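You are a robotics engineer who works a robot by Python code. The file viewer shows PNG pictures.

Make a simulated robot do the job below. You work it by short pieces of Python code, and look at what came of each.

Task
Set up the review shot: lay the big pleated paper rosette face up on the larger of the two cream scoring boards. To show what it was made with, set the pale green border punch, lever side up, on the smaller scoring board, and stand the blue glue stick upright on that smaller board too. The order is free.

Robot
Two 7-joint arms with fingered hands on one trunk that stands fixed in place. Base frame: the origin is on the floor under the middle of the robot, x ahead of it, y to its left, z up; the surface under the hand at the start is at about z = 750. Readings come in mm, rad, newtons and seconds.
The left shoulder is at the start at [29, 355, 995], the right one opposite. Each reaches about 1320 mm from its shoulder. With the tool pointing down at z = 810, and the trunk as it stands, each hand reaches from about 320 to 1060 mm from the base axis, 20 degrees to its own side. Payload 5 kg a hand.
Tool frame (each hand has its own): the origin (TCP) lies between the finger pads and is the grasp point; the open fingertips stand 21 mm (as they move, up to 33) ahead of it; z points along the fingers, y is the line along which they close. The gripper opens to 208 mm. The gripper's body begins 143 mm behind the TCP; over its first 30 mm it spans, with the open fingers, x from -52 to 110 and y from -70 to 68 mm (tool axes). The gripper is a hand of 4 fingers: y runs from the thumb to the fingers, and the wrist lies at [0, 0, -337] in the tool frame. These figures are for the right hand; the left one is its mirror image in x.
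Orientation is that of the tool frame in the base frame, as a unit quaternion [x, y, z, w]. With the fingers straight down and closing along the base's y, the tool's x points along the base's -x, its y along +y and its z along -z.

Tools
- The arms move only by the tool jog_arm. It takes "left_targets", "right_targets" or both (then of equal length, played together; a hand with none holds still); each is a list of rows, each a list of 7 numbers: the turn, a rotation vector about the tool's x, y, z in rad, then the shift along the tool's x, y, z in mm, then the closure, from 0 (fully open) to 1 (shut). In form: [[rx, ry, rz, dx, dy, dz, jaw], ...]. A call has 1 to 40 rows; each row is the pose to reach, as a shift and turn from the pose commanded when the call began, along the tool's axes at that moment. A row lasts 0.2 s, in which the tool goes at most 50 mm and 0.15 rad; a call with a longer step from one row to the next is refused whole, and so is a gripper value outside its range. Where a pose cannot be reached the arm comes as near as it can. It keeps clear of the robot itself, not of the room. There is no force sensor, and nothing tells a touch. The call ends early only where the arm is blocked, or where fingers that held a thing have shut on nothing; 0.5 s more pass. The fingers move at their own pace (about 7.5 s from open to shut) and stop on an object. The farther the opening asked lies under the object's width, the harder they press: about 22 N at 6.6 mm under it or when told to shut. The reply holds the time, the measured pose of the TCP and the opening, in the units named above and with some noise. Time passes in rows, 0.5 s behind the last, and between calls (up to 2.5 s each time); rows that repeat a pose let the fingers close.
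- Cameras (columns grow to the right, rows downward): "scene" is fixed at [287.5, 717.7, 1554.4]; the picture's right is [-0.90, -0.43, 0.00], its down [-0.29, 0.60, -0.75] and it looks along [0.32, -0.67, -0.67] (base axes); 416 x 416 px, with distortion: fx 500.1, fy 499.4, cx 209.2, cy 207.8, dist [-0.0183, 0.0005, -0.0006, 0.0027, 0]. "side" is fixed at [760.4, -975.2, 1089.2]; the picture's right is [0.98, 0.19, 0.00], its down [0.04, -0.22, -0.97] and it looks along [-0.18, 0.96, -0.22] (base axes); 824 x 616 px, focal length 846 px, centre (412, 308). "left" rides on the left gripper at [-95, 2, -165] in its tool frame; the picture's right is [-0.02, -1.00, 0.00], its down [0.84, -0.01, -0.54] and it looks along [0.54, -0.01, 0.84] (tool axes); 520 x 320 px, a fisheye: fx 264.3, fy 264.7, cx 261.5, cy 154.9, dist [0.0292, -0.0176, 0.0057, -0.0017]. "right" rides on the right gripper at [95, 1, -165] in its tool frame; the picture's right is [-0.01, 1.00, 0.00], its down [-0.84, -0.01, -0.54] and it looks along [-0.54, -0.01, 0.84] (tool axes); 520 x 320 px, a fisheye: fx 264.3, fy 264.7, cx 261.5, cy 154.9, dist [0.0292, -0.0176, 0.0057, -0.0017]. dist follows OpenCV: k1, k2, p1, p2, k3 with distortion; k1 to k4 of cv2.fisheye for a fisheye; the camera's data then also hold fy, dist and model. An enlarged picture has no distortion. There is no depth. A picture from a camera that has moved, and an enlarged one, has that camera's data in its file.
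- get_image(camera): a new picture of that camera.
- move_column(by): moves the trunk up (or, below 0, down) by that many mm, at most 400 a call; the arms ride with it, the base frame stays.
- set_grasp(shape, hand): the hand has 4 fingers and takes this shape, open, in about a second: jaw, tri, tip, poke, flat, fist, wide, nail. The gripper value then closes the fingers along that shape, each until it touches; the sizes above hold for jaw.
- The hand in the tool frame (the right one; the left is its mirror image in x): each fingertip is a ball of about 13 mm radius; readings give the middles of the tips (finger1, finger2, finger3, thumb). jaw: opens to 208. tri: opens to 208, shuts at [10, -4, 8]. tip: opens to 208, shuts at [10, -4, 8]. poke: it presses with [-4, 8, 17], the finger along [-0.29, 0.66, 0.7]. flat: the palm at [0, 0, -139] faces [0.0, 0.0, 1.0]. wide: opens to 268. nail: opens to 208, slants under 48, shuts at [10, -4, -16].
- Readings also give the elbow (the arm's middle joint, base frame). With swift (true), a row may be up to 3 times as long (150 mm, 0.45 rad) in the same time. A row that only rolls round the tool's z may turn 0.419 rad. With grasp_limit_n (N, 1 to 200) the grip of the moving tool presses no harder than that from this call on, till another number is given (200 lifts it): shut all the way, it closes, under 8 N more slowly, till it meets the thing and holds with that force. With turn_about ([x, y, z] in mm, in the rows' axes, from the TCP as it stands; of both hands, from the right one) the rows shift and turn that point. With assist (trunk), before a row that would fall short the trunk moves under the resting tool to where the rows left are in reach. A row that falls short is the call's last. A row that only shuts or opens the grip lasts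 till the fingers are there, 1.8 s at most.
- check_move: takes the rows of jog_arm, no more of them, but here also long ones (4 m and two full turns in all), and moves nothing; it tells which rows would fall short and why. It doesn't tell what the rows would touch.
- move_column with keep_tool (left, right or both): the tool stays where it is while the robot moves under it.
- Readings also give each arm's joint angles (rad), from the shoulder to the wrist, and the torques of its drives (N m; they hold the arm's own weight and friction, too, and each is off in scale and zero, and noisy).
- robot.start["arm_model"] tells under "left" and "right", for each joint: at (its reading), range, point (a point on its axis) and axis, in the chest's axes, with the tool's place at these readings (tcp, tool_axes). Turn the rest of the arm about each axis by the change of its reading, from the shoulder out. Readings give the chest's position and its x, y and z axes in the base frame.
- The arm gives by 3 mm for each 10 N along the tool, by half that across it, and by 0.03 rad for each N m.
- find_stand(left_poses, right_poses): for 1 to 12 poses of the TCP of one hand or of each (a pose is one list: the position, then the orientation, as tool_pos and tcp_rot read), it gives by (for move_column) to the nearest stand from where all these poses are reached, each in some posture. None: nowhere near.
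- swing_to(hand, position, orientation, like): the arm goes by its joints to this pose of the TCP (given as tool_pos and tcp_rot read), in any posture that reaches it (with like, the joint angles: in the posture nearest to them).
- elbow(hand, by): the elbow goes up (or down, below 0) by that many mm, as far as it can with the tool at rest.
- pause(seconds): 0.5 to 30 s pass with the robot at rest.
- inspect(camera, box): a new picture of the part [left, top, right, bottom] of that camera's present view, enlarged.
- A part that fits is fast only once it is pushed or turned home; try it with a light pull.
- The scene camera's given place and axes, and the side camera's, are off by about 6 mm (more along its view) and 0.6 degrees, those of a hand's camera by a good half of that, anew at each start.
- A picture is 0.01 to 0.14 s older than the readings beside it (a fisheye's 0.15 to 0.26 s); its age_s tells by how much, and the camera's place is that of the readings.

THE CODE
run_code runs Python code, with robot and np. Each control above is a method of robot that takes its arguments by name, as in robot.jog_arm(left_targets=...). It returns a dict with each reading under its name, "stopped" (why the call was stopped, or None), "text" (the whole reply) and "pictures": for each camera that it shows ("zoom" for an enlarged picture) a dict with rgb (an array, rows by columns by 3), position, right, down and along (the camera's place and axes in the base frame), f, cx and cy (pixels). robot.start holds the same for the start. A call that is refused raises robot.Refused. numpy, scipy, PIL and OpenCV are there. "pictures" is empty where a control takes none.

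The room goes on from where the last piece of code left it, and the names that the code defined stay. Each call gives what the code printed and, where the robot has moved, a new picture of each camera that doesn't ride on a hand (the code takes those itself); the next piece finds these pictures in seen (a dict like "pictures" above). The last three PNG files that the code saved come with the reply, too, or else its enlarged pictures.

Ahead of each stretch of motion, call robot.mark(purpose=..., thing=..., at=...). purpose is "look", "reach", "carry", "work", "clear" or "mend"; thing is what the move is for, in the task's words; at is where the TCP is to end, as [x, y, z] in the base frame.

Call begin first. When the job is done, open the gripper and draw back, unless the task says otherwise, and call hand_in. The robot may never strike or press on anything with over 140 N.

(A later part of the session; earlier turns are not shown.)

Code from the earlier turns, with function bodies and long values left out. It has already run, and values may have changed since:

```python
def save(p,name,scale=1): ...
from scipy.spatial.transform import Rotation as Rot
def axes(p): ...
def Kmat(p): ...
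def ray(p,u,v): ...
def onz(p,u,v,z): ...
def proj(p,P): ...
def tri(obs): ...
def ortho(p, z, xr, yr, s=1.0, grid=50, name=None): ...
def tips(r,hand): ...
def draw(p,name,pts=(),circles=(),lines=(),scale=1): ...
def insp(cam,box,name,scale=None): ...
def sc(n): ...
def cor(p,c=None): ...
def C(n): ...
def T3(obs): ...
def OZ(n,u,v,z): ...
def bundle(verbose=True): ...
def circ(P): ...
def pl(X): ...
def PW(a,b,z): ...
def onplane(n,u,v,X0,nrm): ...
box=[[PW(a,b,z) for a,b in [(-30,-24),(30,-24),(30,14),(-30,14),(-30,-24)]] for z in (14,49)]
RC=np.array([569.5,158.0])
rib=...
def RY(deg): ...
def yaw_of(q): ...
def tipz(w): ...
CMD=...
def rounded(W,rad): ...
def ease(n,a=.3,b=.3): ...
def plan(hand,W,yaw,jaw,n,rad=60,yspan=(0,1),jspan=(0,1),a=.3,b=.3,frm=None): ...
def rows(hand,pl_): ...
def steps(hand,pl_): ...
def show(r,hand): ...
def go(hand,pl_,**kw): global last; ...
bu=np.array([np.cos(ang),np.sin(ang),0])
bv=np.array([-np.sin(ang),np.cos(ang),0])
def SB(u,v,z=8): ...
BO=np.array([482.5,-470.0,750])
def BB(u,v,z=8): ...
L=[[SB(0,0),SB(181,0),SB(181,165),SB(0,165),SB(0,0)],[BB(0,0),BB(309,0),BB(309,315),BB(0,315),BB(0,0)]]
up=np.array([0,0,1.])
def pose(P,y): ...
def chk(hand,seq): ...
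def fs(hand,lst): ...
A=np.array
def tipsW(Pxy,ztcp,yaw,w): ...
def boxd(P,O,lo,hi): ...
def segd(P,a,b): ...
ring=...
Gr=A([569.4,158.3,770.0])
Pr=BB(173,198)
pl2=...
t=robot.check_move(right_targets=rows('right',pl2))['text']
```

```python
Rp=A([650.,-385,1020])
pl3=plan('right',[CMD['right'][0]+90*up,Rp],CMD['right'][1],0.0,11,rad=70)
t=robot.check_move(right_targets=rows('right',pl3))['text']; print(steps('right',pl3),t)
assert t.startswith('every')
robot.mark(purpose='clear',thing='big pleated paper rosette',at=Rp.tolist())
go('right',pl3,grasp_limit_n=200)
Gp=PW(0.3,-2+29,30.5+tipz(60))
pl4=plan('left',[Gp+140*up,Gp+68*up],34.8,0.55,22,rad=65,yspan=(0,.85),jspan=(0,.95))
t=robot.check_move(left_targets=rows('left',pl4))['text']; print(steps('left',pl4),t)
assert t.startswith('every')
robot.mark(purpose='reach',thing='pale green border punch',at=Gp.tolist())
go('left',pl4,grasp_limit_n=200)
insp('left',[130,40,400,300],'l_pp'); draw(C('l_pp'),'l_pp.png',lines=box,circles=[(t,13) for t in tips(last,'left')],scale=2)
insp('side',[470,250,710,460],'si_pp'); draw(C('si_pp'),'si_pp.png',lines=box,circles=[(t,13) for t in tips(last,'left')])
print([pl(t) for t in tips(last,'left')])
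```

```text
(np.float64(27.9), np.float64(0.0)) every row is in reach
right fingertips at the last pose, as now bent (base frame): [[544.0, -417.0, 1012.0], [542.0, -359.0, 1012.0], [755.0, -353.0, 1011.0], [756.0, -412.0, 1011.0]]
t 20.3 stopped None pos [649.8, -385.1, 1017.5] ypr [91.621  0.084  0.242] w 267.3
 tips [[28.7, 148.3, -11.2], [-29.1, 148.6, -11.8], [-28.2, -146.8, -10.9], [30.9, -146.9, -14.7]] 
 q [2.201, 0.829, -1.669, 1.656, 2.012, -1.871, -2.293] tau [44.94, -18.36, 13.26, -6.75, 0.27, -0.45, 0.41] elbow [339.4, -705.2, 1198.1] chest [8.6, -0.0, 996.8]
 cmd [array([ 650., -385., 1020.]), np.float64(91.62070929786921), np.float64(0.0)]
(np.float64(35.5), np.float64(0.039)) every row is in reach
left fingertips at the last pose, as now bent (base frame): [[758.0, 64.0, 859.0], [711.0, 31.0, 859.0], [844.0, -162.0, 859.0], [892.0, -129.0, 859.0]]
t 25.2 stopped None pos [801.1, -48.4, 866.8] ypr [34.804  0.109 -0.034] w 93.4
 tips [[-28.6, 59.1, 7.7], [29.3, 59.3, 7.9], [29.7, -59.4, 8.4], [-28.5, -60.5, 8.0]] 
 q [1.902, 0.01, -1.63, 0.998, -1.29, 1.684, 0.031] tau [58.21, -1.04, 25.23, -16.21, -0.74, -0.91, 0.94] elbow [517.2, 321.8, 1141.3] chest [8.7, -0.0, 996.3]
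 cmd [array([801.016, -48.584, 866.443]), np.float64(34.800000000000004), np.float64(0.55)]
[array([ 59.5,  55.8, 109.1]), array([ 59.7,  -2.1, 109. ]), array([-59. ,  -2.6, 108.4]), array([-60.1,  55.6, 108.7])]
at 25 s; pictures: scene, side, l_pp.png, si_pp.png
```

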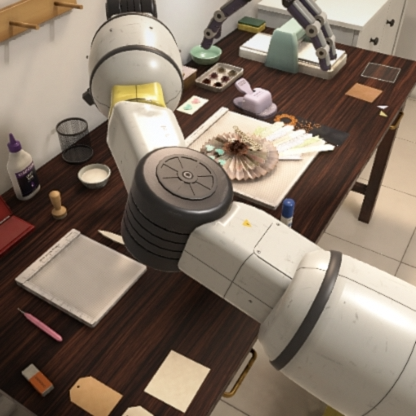

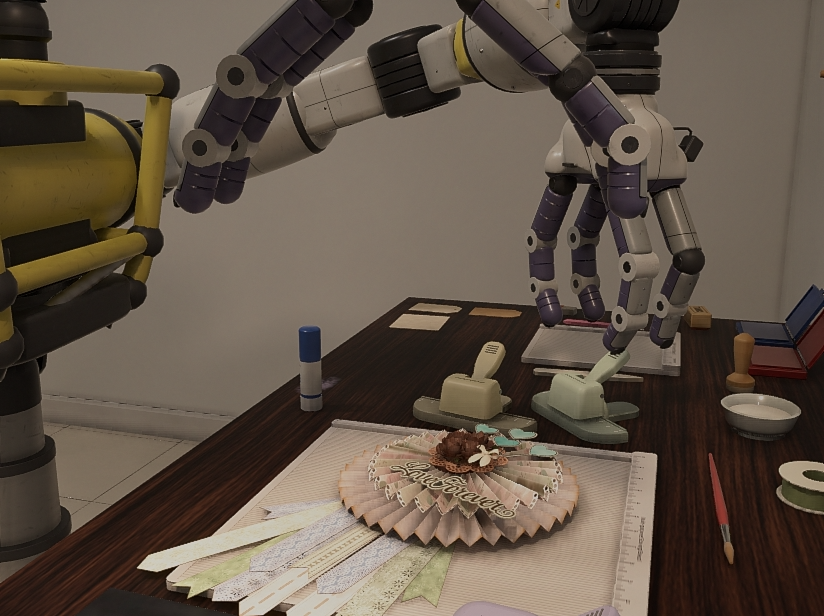

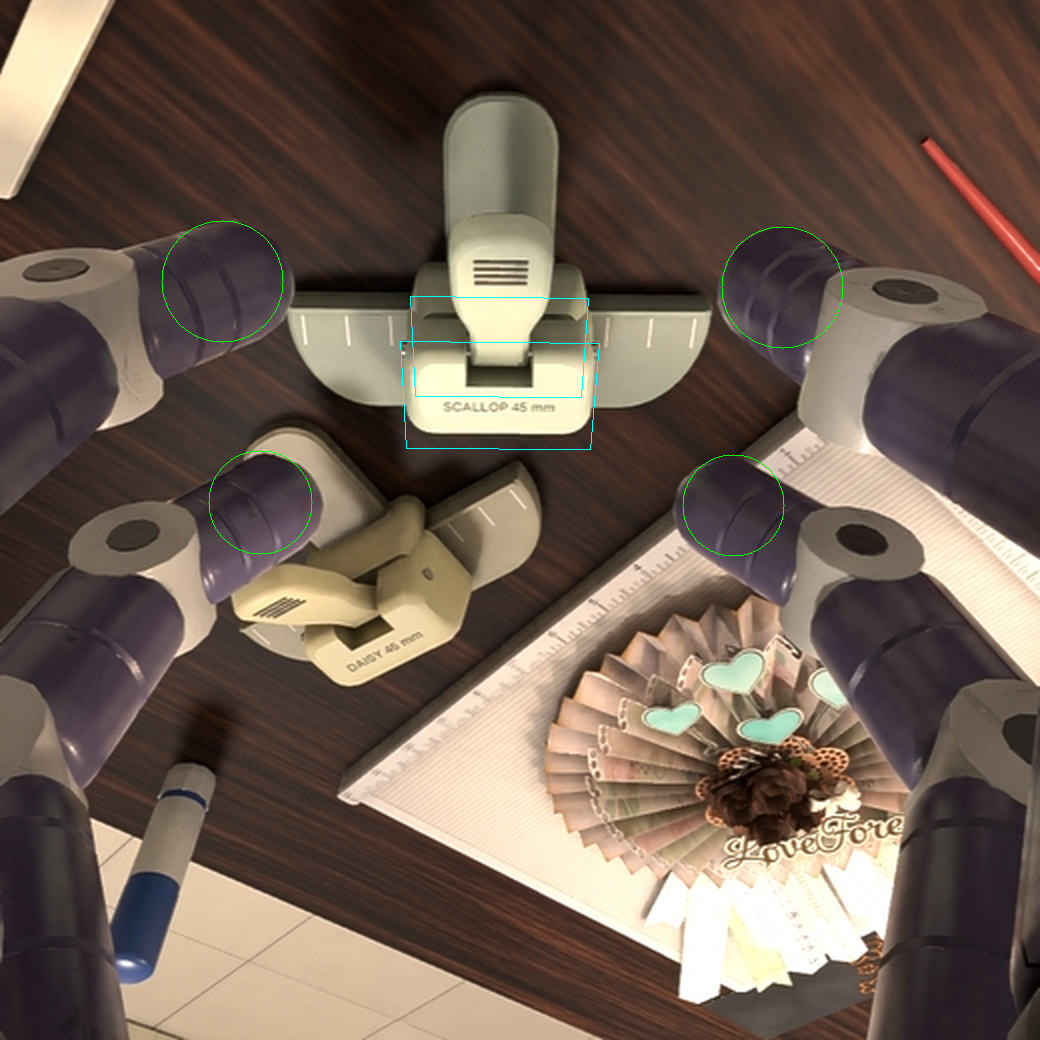

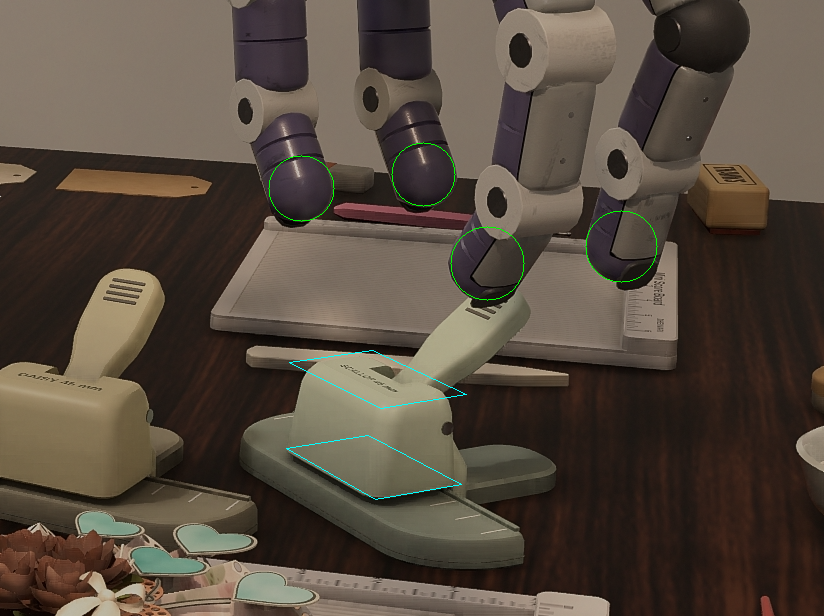

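```python
Gp=PW(0.3,-1+29,31+8)
robot.mark(purpose='reach',thing='pale green border punch',at=Gp.tolist())
go('left',plan('left',[Gp],34.8,1-76/208,8,a=.25,b=.6,jspan=(0,.5)))
insp('left',[150,40,380,260],'l_pp'); draw(C('l_pp'),'l_pp.png',lines=box,scale=2)
insp('side',[470,280,710,460],'si_pp'); draw(C('si_pp'),'si_pp.png',lines=box,circles=[(t,13) for t in tips(last,'left')])
print([pl(t) for t in tips(last,'left')])
```

```text
t 27.1 stopped None pos [802.0, -48.6, 790.0] ypr [34.804  0.109 -0.034] w 77.0
 tips [[-28.7, 51.1, 7.9], [29.0, 50.8, 7.7], [29.0, -51.1, 7.7], [-28.8, -51.3, 7.7]] 
 q [1.84, 0.03, -1.684, 1.061, -1.316, 1.593, 0.058] tau [59.86, -2.37, 26.98, -15.09, -0.87, -0.87, 1.1] elbow [528.2, 332.3, 1108.4] chest [8.9, 0.2, 996.3]
 cmd [array([801.837, -48.013, 789.   ]), np.float64(34.8), np.float64(0.6346153846153846)]
[array([50.8, 56.5, 32.1]), array([50.5, -1.2, 32.4]), array([-51.4,  -1.2,  32.3]), array([-51.6,  56.6,  32.2])]
at 27 s; pictures: scene, side, l_pp.png, si_pp.png
```

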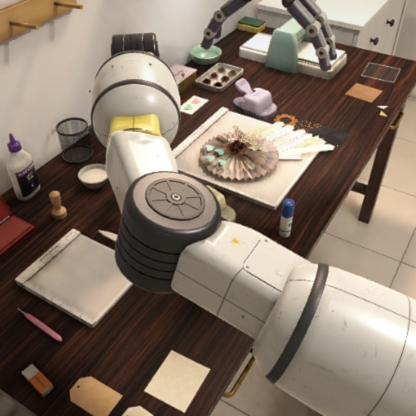

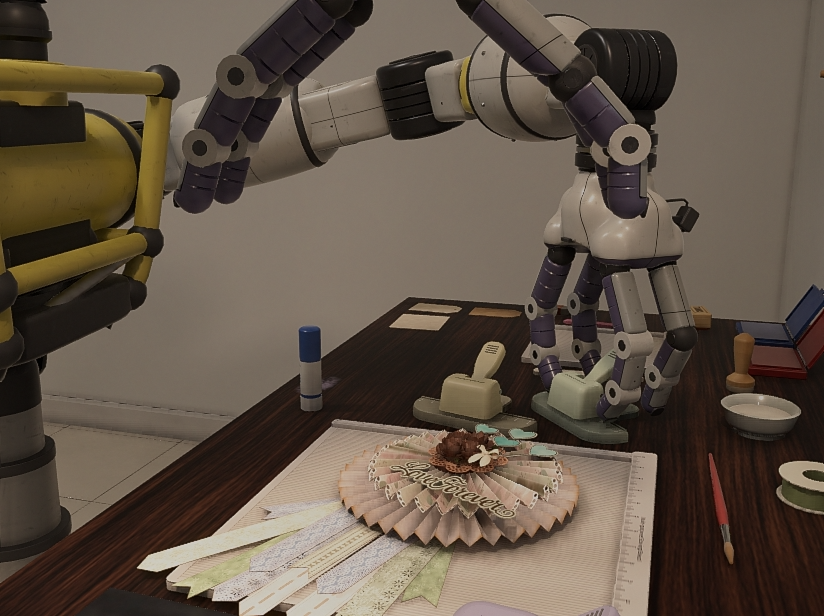

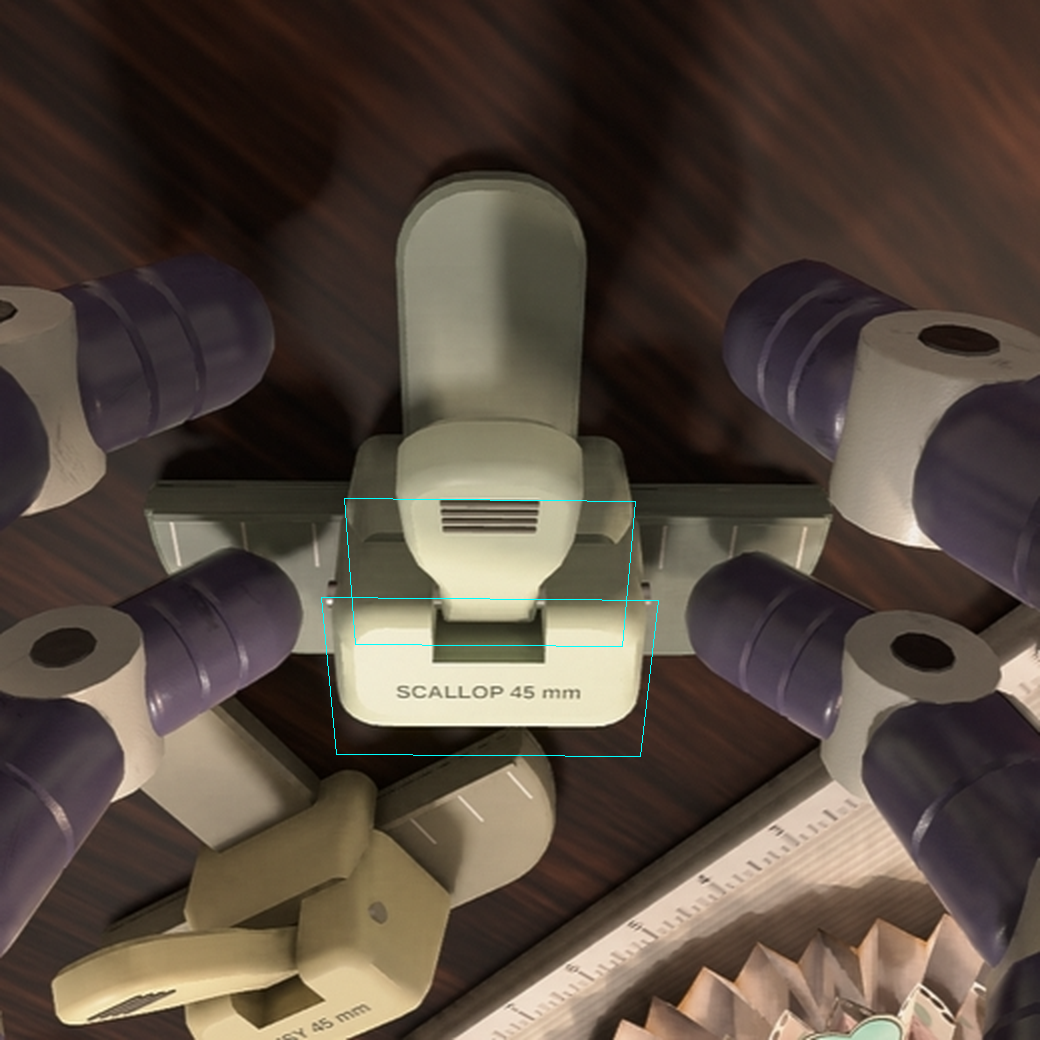

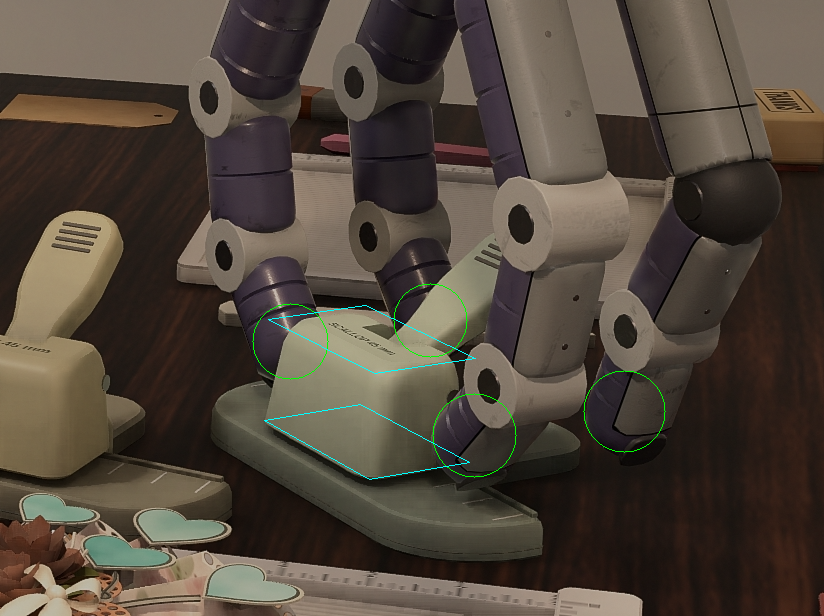

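```python
jp=1-46/208
go('left',[[Gp,34.8,jp]])
insp('left',[150,40,380,260],'l_pg')
insp('side',[470,280,710,460],'si_pg')
print([pl(t) for t in tips(last,'left')]); grip_state=last
```

```text
t 28.6 stopped None pos [802.3, -49.3, 792.3] ypr [34.804 -0.034 -0.109] w 46.7
 tips [[-29.2, 34.0, 8.3], [29.0, 41.1, 10.0], [28.9, -40.9, 8.7], [-28.6, -34.7, 8.0]] 
 q [1.84, 0.03, -1.682, 1.059, -1.314, 1.595, 0.056] tau [57.19, -3.6, 25.19, -15.63, -0.64, -0.95, 0.95] elbow [527.2, 331.2, 1110.3] chest [8.6, 0.2, 996.5]
 cmd [array([801.837, -48.013, 789.   ]), 34.8, 0.7788461538461539]
[array([33. , 56.8, 33.9]), array([40.1, -1.4, 32.2]), array([-41.9,  -1.3,  33.7]), array([-35.7,  56.2,  34.3])]
at 29 s; pictures: scene, side, l_pg.png, si_pg.png
```

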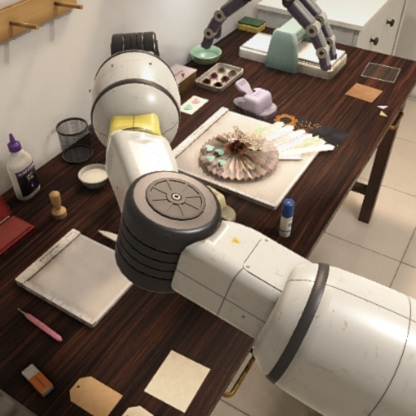

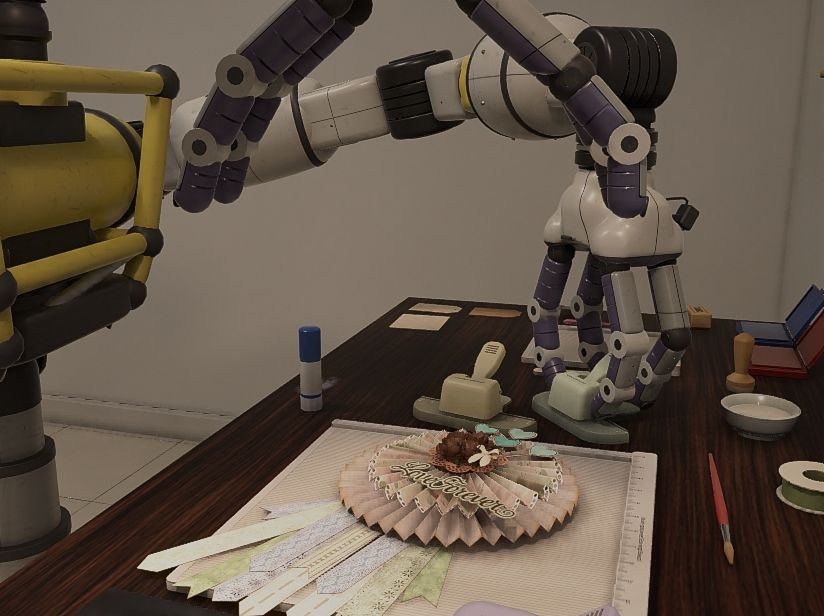

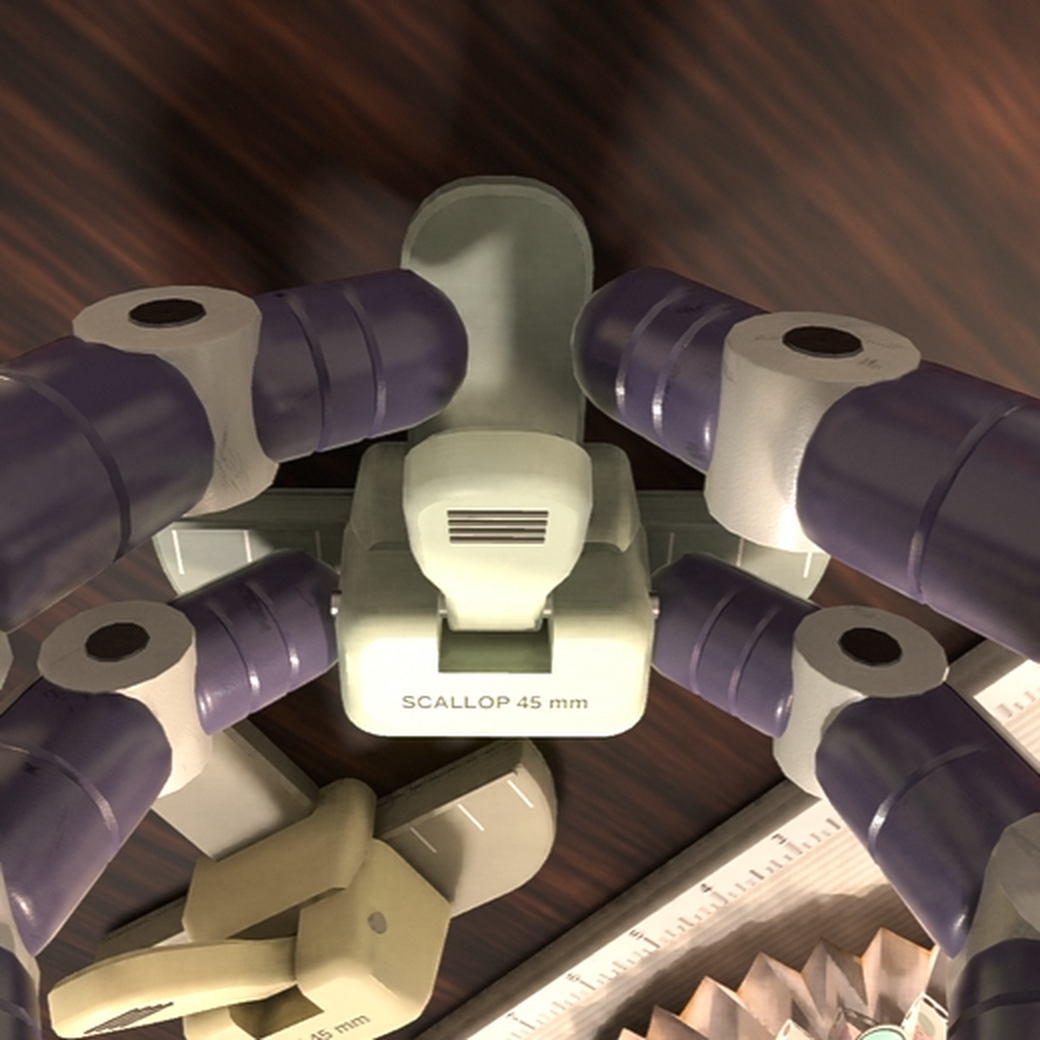

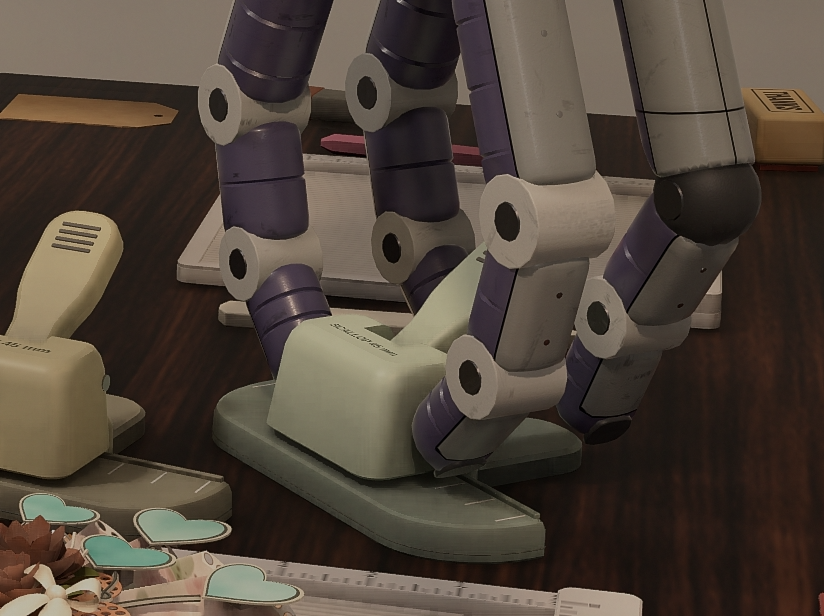

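```python
Pp=SB(96,50-1+29,8+31+8)
robot.mark(purpose='carry',thing='pale green border punch',at=Pp.tolist())
go('left',plan('left',[Gp+36*up],34.8,jp,5,a=.6,b=.3))
insp('left',[150,40,380,260],'l_pl')
insp('side',[470,280,710,460],'si_pl')
print([pl(t) for t in tips(last,'left')])
```

```text
t 30.1 stopped None pos [803.8, -48.8, 823.5] ypr [34.804 -0.109  0.034] w 46.6
 tips [[-28.6, 36.3, 7.7], [29.4, 40.4, 9.7], [29.4, -40.3, 8.9], [-29.9, -34.3, 9.6]] 
 q [1.869, 0.021, -1.665, 1.035, -1.3, 1.63, 0.045] tau [60.93, -2.61, 26.45, -15.52, -0.9, -0.75, 0.92] elbow [522.8, 328.3, 1125.6] chest [8.9, 0.2, 996.3]
 cmd [array([801.837, -48.013, 825.   ]), np.float64(34.8), np.float64(0.7788461538461539)]
[array([34.8, 57.8, 65.8]), array([38.9, -0.2, 63.7]), array([-41.8,  -0.2,  64.6]), array([-35.8,  59.1,  64. ])]
at 30 s; pictures: scene, side, l_pl.png, si_pl.png
```

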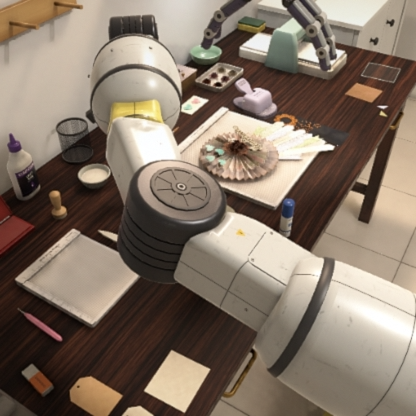

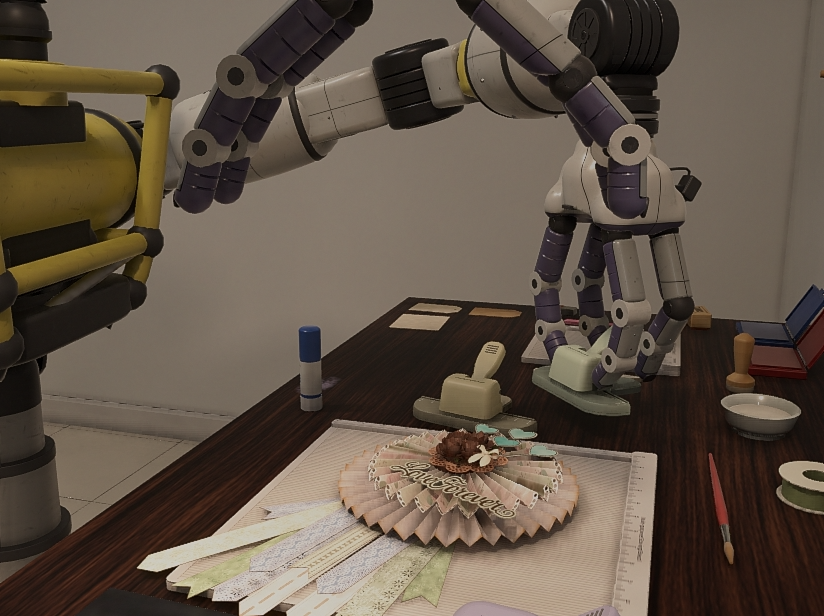

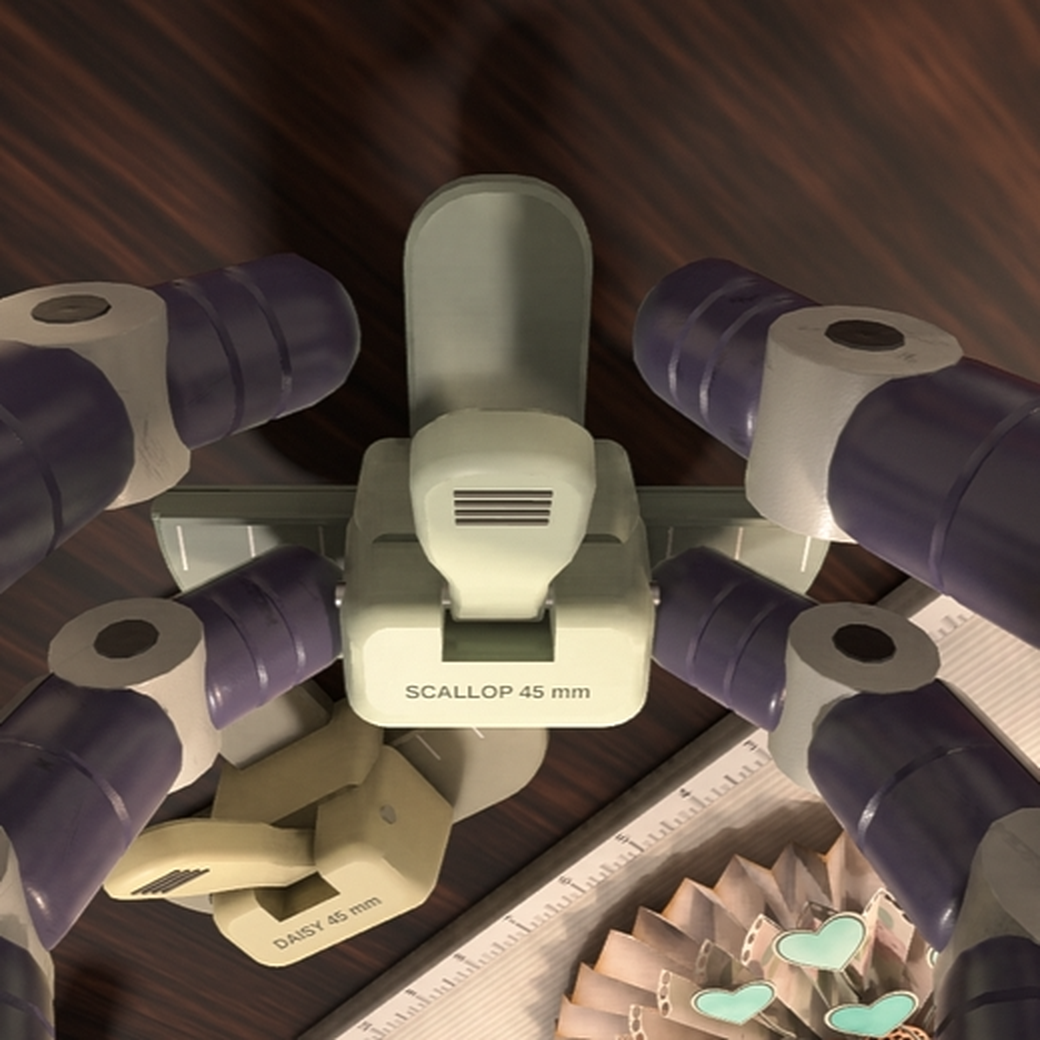

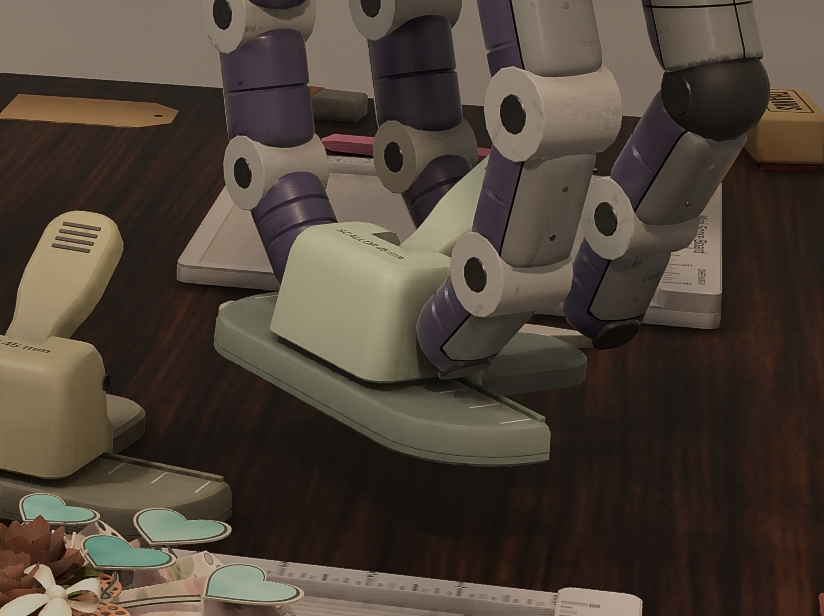

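```python
Pp=SB(96,50-1+29,49.3)
robot.mark(purpose='carry',thing='pale green border punch',at=Pp.tolist())
pl5=plan('left',[A([803,-10,832]),A([Pp[0],Pp[1],834]),Pp],83.8,jp,16,rad=[25,28],yspan=(0.15,.8),a=.22,b=.55)
t=robot.check_move(left_targets=rows('left',pl5))['text']; print(steps('left',pl5),t)
for q in pl5[-6:]: print(q)
assert t.startswith('every')
go('left',pl5)
insp('left',[130,20,400,280],'l_ps')
insp('side',[510,270,700,400],'si_ps')
insp('scene',[5,215,165,345],'sc_ps')
```

```text
(np.float64(28.4), np.float64(0.103)) every row is in reach
left fingertips at the last pose, as now bent (base frame): [[772.0, 240.0, 792.0], [762.0, 183.0, 791.0], [841.0, 175.0, 791.0], [842.0, 233.0, 791.0]]
[array([804.167, 191.691, 832.318]), np.float64(79.1991826923077), np.float64(0.7788461538461539)]
[array([804.235, 203.436, 824.245]), np.float64(82.88596153846154), np.float64(0.7788461538461539)]
[array([804.259, 207.526, 813.801]), np.float64(83.80000000000001), np.float64(0.7788461538461539)]
[array([804.262, 208.176, 805.762]), np.float64(83.80000000000001), np.float64(0.7788461538461539)]
[array([804.262, 208.176, 800.915]), np.float64(83.80000000000001), np.float64(0.7788461538461539)]
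[array([804.262, 208.176, 799.3  ]), np.float64(83.80000000000001), np.float64(0.7788461538461539)]
t 33.8 stopped None pos [803.2, 209.3, 800.4] ypr [83.515 -0.095  0.238] w 46.5
 tips [[-28.6, 36.3, 7.7], [29.4, 40.4, 9.7], [29.3, -39.7, 8.6], [-28.7, -36.1, 9.9]] 
 q [1.902, 0.469, -1.752, 1.393, -1.309, 1.576, 0.787] tau [55.42, -8.83, 29.56, -16.47, -0.84, -0.99, 1.0] elbow [484.2, 551.9, 1124.3] chest [8.6, 0.2, 996.7]
 cmd [array([804.262, 208.176, 799.3  ]), np.float64(83.80000000000001), np.float64(0.7788461538461539)]
at 34 s; pictures: scene, side, l_ps.png, si_ps.png, sc_ps.png
```

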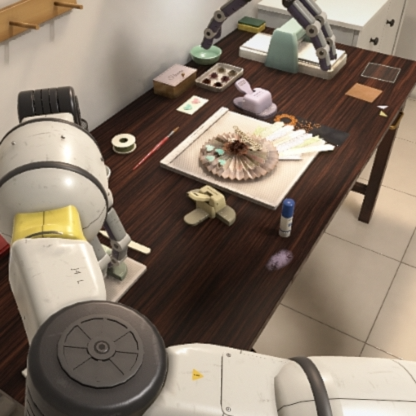

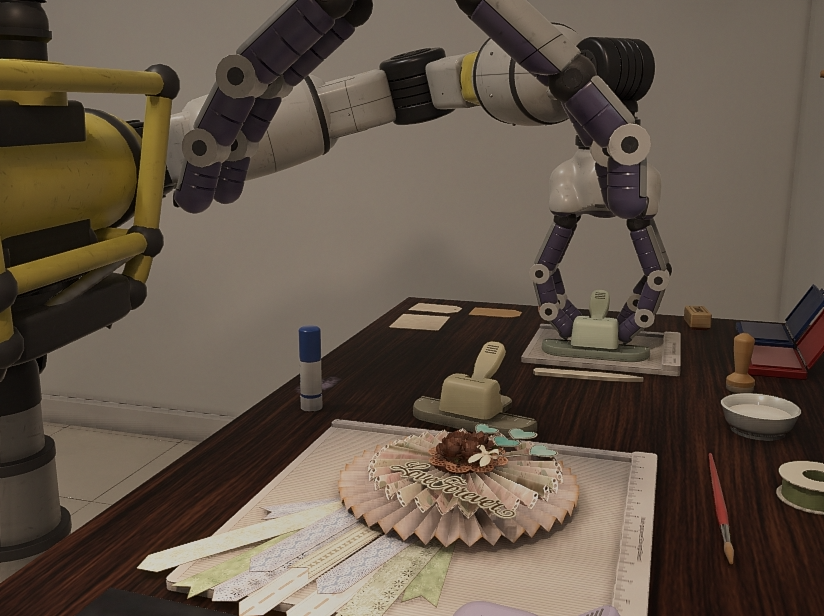

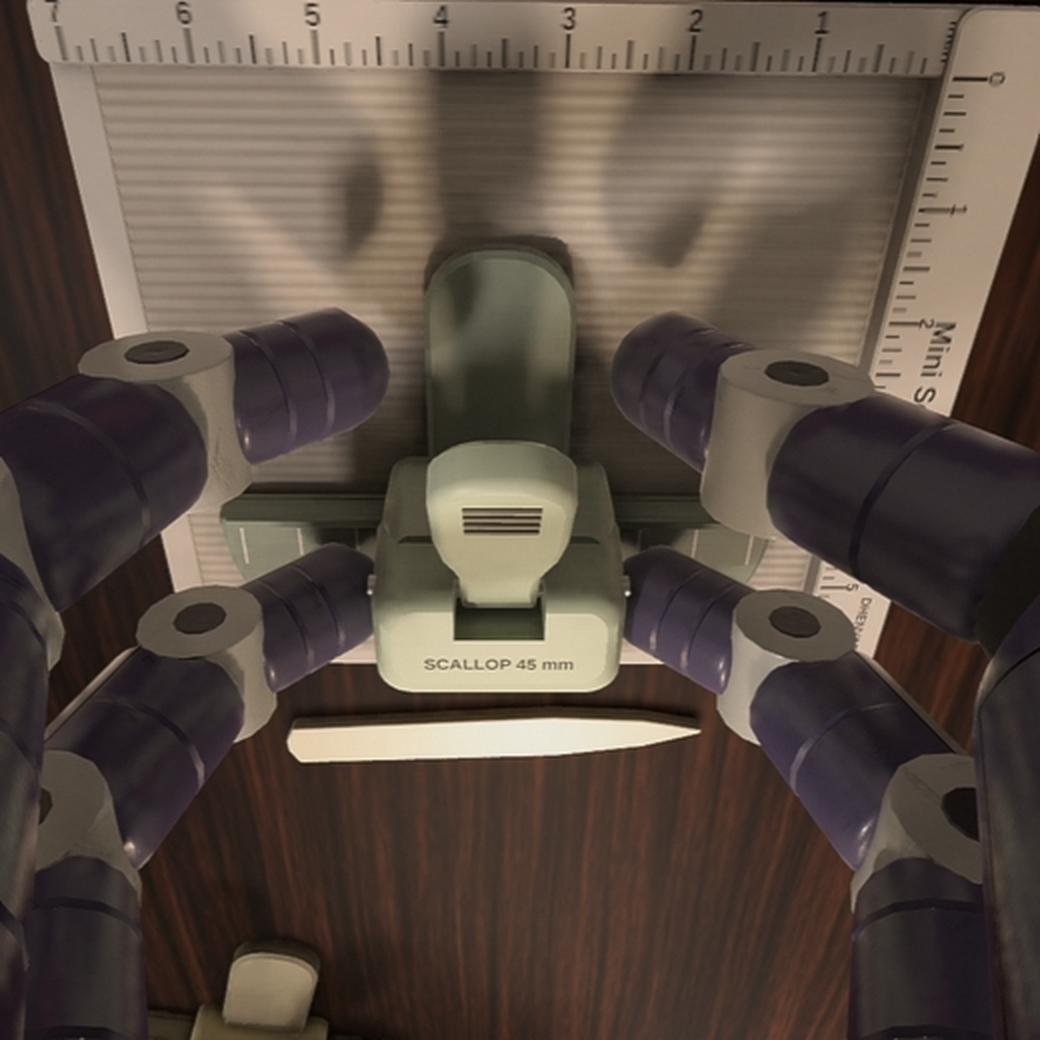

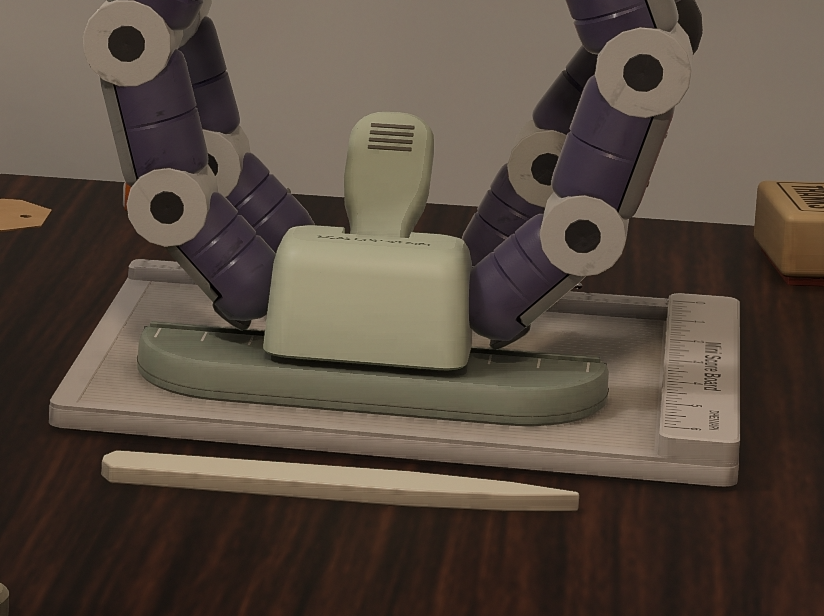

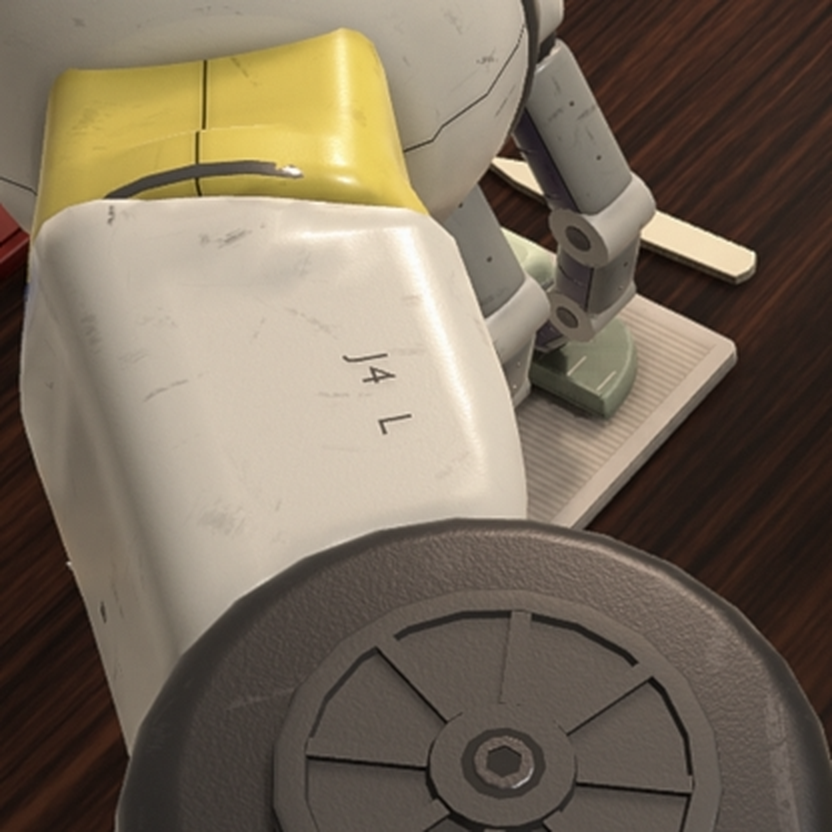

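```python
jo=1-78/208
robot.mark(purpose='clear',thing='pale green border punch',at=(Pp+75*up).tolist())
pl6=[[Pp,83.8,jo]]+plan('left',[Pp+75*up],83.8,jo,5,a=.6,b=.1,frm=[Pp,83.8,jo])
go('left',pl6)
GS=A([472.0,-82.5,0]); yg=15.0
def tcp_for(P,y): return P-29*A([np.cos(np.radians(y)),np.sin(np.radians(y)),0])
Gg=tcp_for(GS+(801+8)*up,yg)
pl7=plan('left',[Pp+125*up,Gg+125*up,Gg+72*up],yg,1-52/208,18,rad=[45,48],yspan=(0.08,.88),jspan=(.3,.8),a=.2,b=.35)
t=robot.check_move(left_targets=rows('left',pl7+[[Gg,yg,.75]]))['text']; print(steps('left',pl7),t)
assert t.startswith('every') and last['stopped'] is None
robot.mark(purpose='reach',thing='blue glue stick',at=Gg.tolist())
go('left',pl7)
gl=[ring(GS,12.6,750),ring(GS,12.6,806),ring(GS,12.6,844)]
insp('left',[150,40,380,260],'l_gp'); draw(C('l_gp'),'l_gp.png',lines=gl,circles=[(t,13) for t in tips(last,'left')],scale=2)
insp('side',[200,230,420,430],'si_gp'); draw(C('si_gp'),'si_gp.png',lines=gl,circles=[(t,13) for t in tips(last,'left')])
print(tips(last,'left'))
```

```text
t 37.6 stopped None pos [806.0, 208.5, 873.9] ypr [83.676 -0.247  0.068] w 77.1
 tips [[-29.2, 51.4, 9.4], [29.2, 51.8, 9.3], [28.9, -51.2, 8.5], [-29.3, -51.6, 8.8]] 
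 q [1.974, 0.445, -1.728, 1.323, -1.255, 1.658, 0.756] tau [56.71, -9.99, 28.89, -16.87, -1.16, -0.51, 1.2] elbow [476.4, 538.7, 1162.2] chest [8.6, 0.2, 995.2]
 cmd [array([804.262, 208.176, 874.3  ]), np.float64(83.8), np.float64(0.625)]
(np.float64(41.0), np.float64(0.104)) every row is in reach
left fingertips at the last pose, as now bent (base frame): [[459.0, -33.0, 801.0], [403.0, -49.0, 801.0], [429.0, -147.0, 802.0], [485.0, -132.0, 801.0]]
t 41.4 stopped None pos [444.9, -89.4, 883.6] ypr [15.06  -0.03  -0.227] w 51.4
 tips [[-29.9, 38.5, 8.2], [28.3, 38.0, 9.7], [29.3, -38.2, 8.2], [-28.2, -39.6, 9.1]] 
 q [2.014, 0.12, -1.485, 1.854, -1.148, 1.58, 0.445] tau [42.06, -0.27, 29.55, -21.15, -0.87, -0.99, 1.0] elbow [497.1, 379.8, 1201.6] chest [8.5, 0.3, 995.4]
 cmd [array([443.988, -90.006, 881.   ]), np.float64(14.999999999999986), np.float64(0.75)]
[[ 463.774  -44.486  875.232]
 [ 407.703  -60.097  873.764]
 [ 426.537 -133.933  875.567]
 [ 482.426 -120.348  874.642]]
at 41 s; pictures: scene, side, l_gp.png, si_gp.png
```

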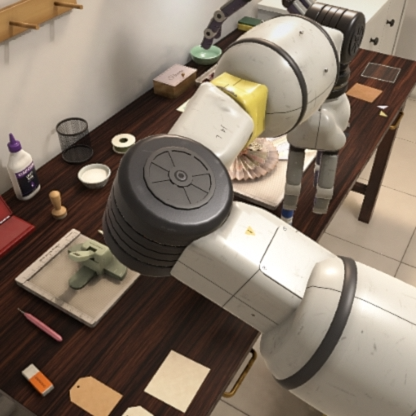

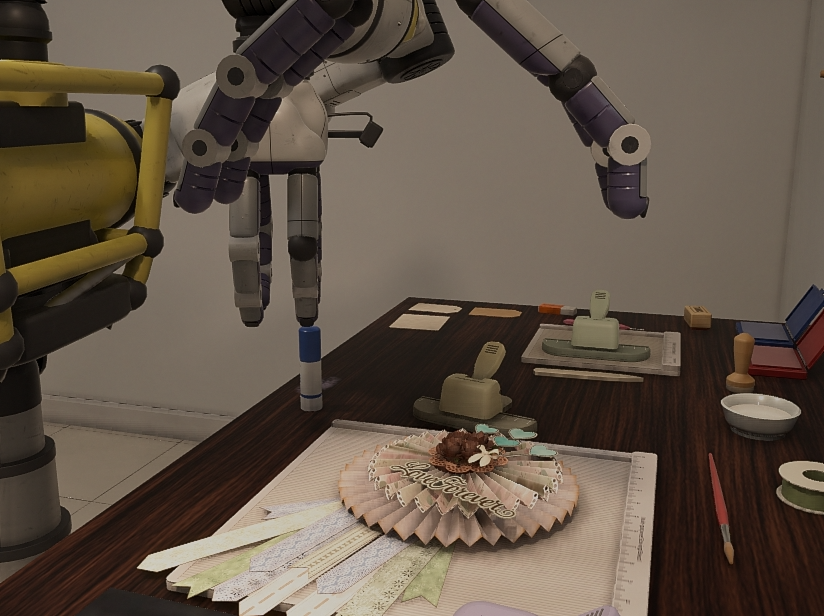

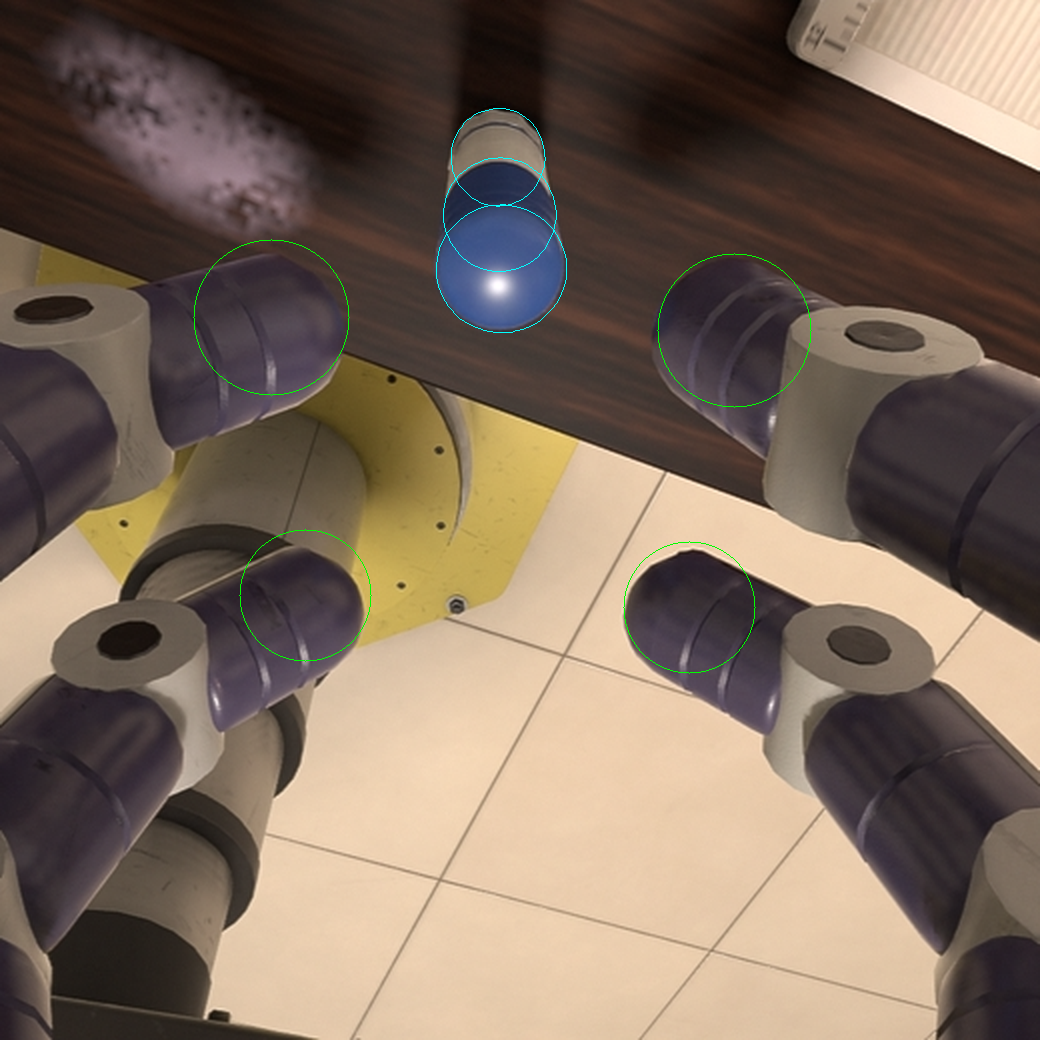

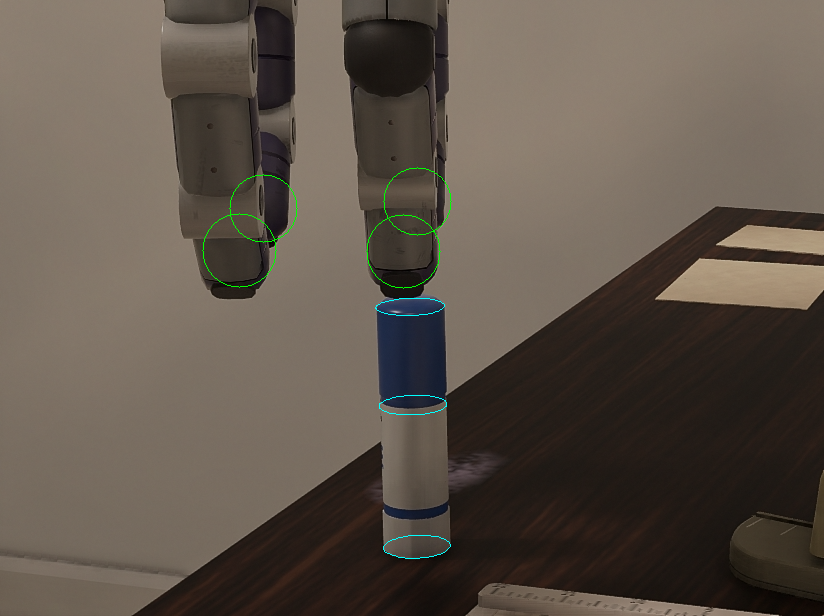

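```python
Gg=tcp_for(GS+A([0.4,0,0])+(800+8)*up,yg)
robot.mark(purpose='reach',thing='blue glue stick',at=Gg.tolist())
go('left',plan('left',[Gg],yg,1-36/208,7,a=.25,b=.6,jspan=(.3,1)))
insp('left',[190,50,330,170],'l_gp'); draw(C('l_gp'),'l_gp.png',lines=gl,circles=[(t,13) for t in tips(last,'left')],scale=2)
insp('side',[220,290,400,430],'si_gp'); draw(C('si_gp'),'si_gp.png',lines=gl,circles=[(t,13) for t in tips(last,'left')])
t=tips(last,'left'); print(t,(t[0]+t[3])/2)
```

```text
t 43.3 stopped None pos [444.4, -91.0, 809.7] ypr [14.947 -0.129 -0.099] w 33.8
 tips [[-29.5, 27.8, 8.0], [29.8, 26.7, 7.6], [29.3, -27.0, 7.6], [-29.3, -28.8, 8.2]] 
 q [1.943, 0.112, -1.555, 1.908, -1.239, 1.51, 0.48] tau [42.47, -1.41, 28.81, -17.72, -0.87, -0.74, 0.69] elbow [510.0, 374.7, 1162.0] chest [8.5, 0.2, 995.4]
 cmd [array([444.388, -90.006, 808.   ]), np.float64(15.0), np.float64(0.8269230769230769)]
[[ 465.75   -56.546  801.688]
 [ 408.739  -72.903  801.989]
 [ 423.072 -124.657  802.11 ]
 [ 480.155 -111.282  801.615]] [472.952 -83.914 801.652]
at 43 s; pictures: scene, side, l_gp.png, si_gp.png
```

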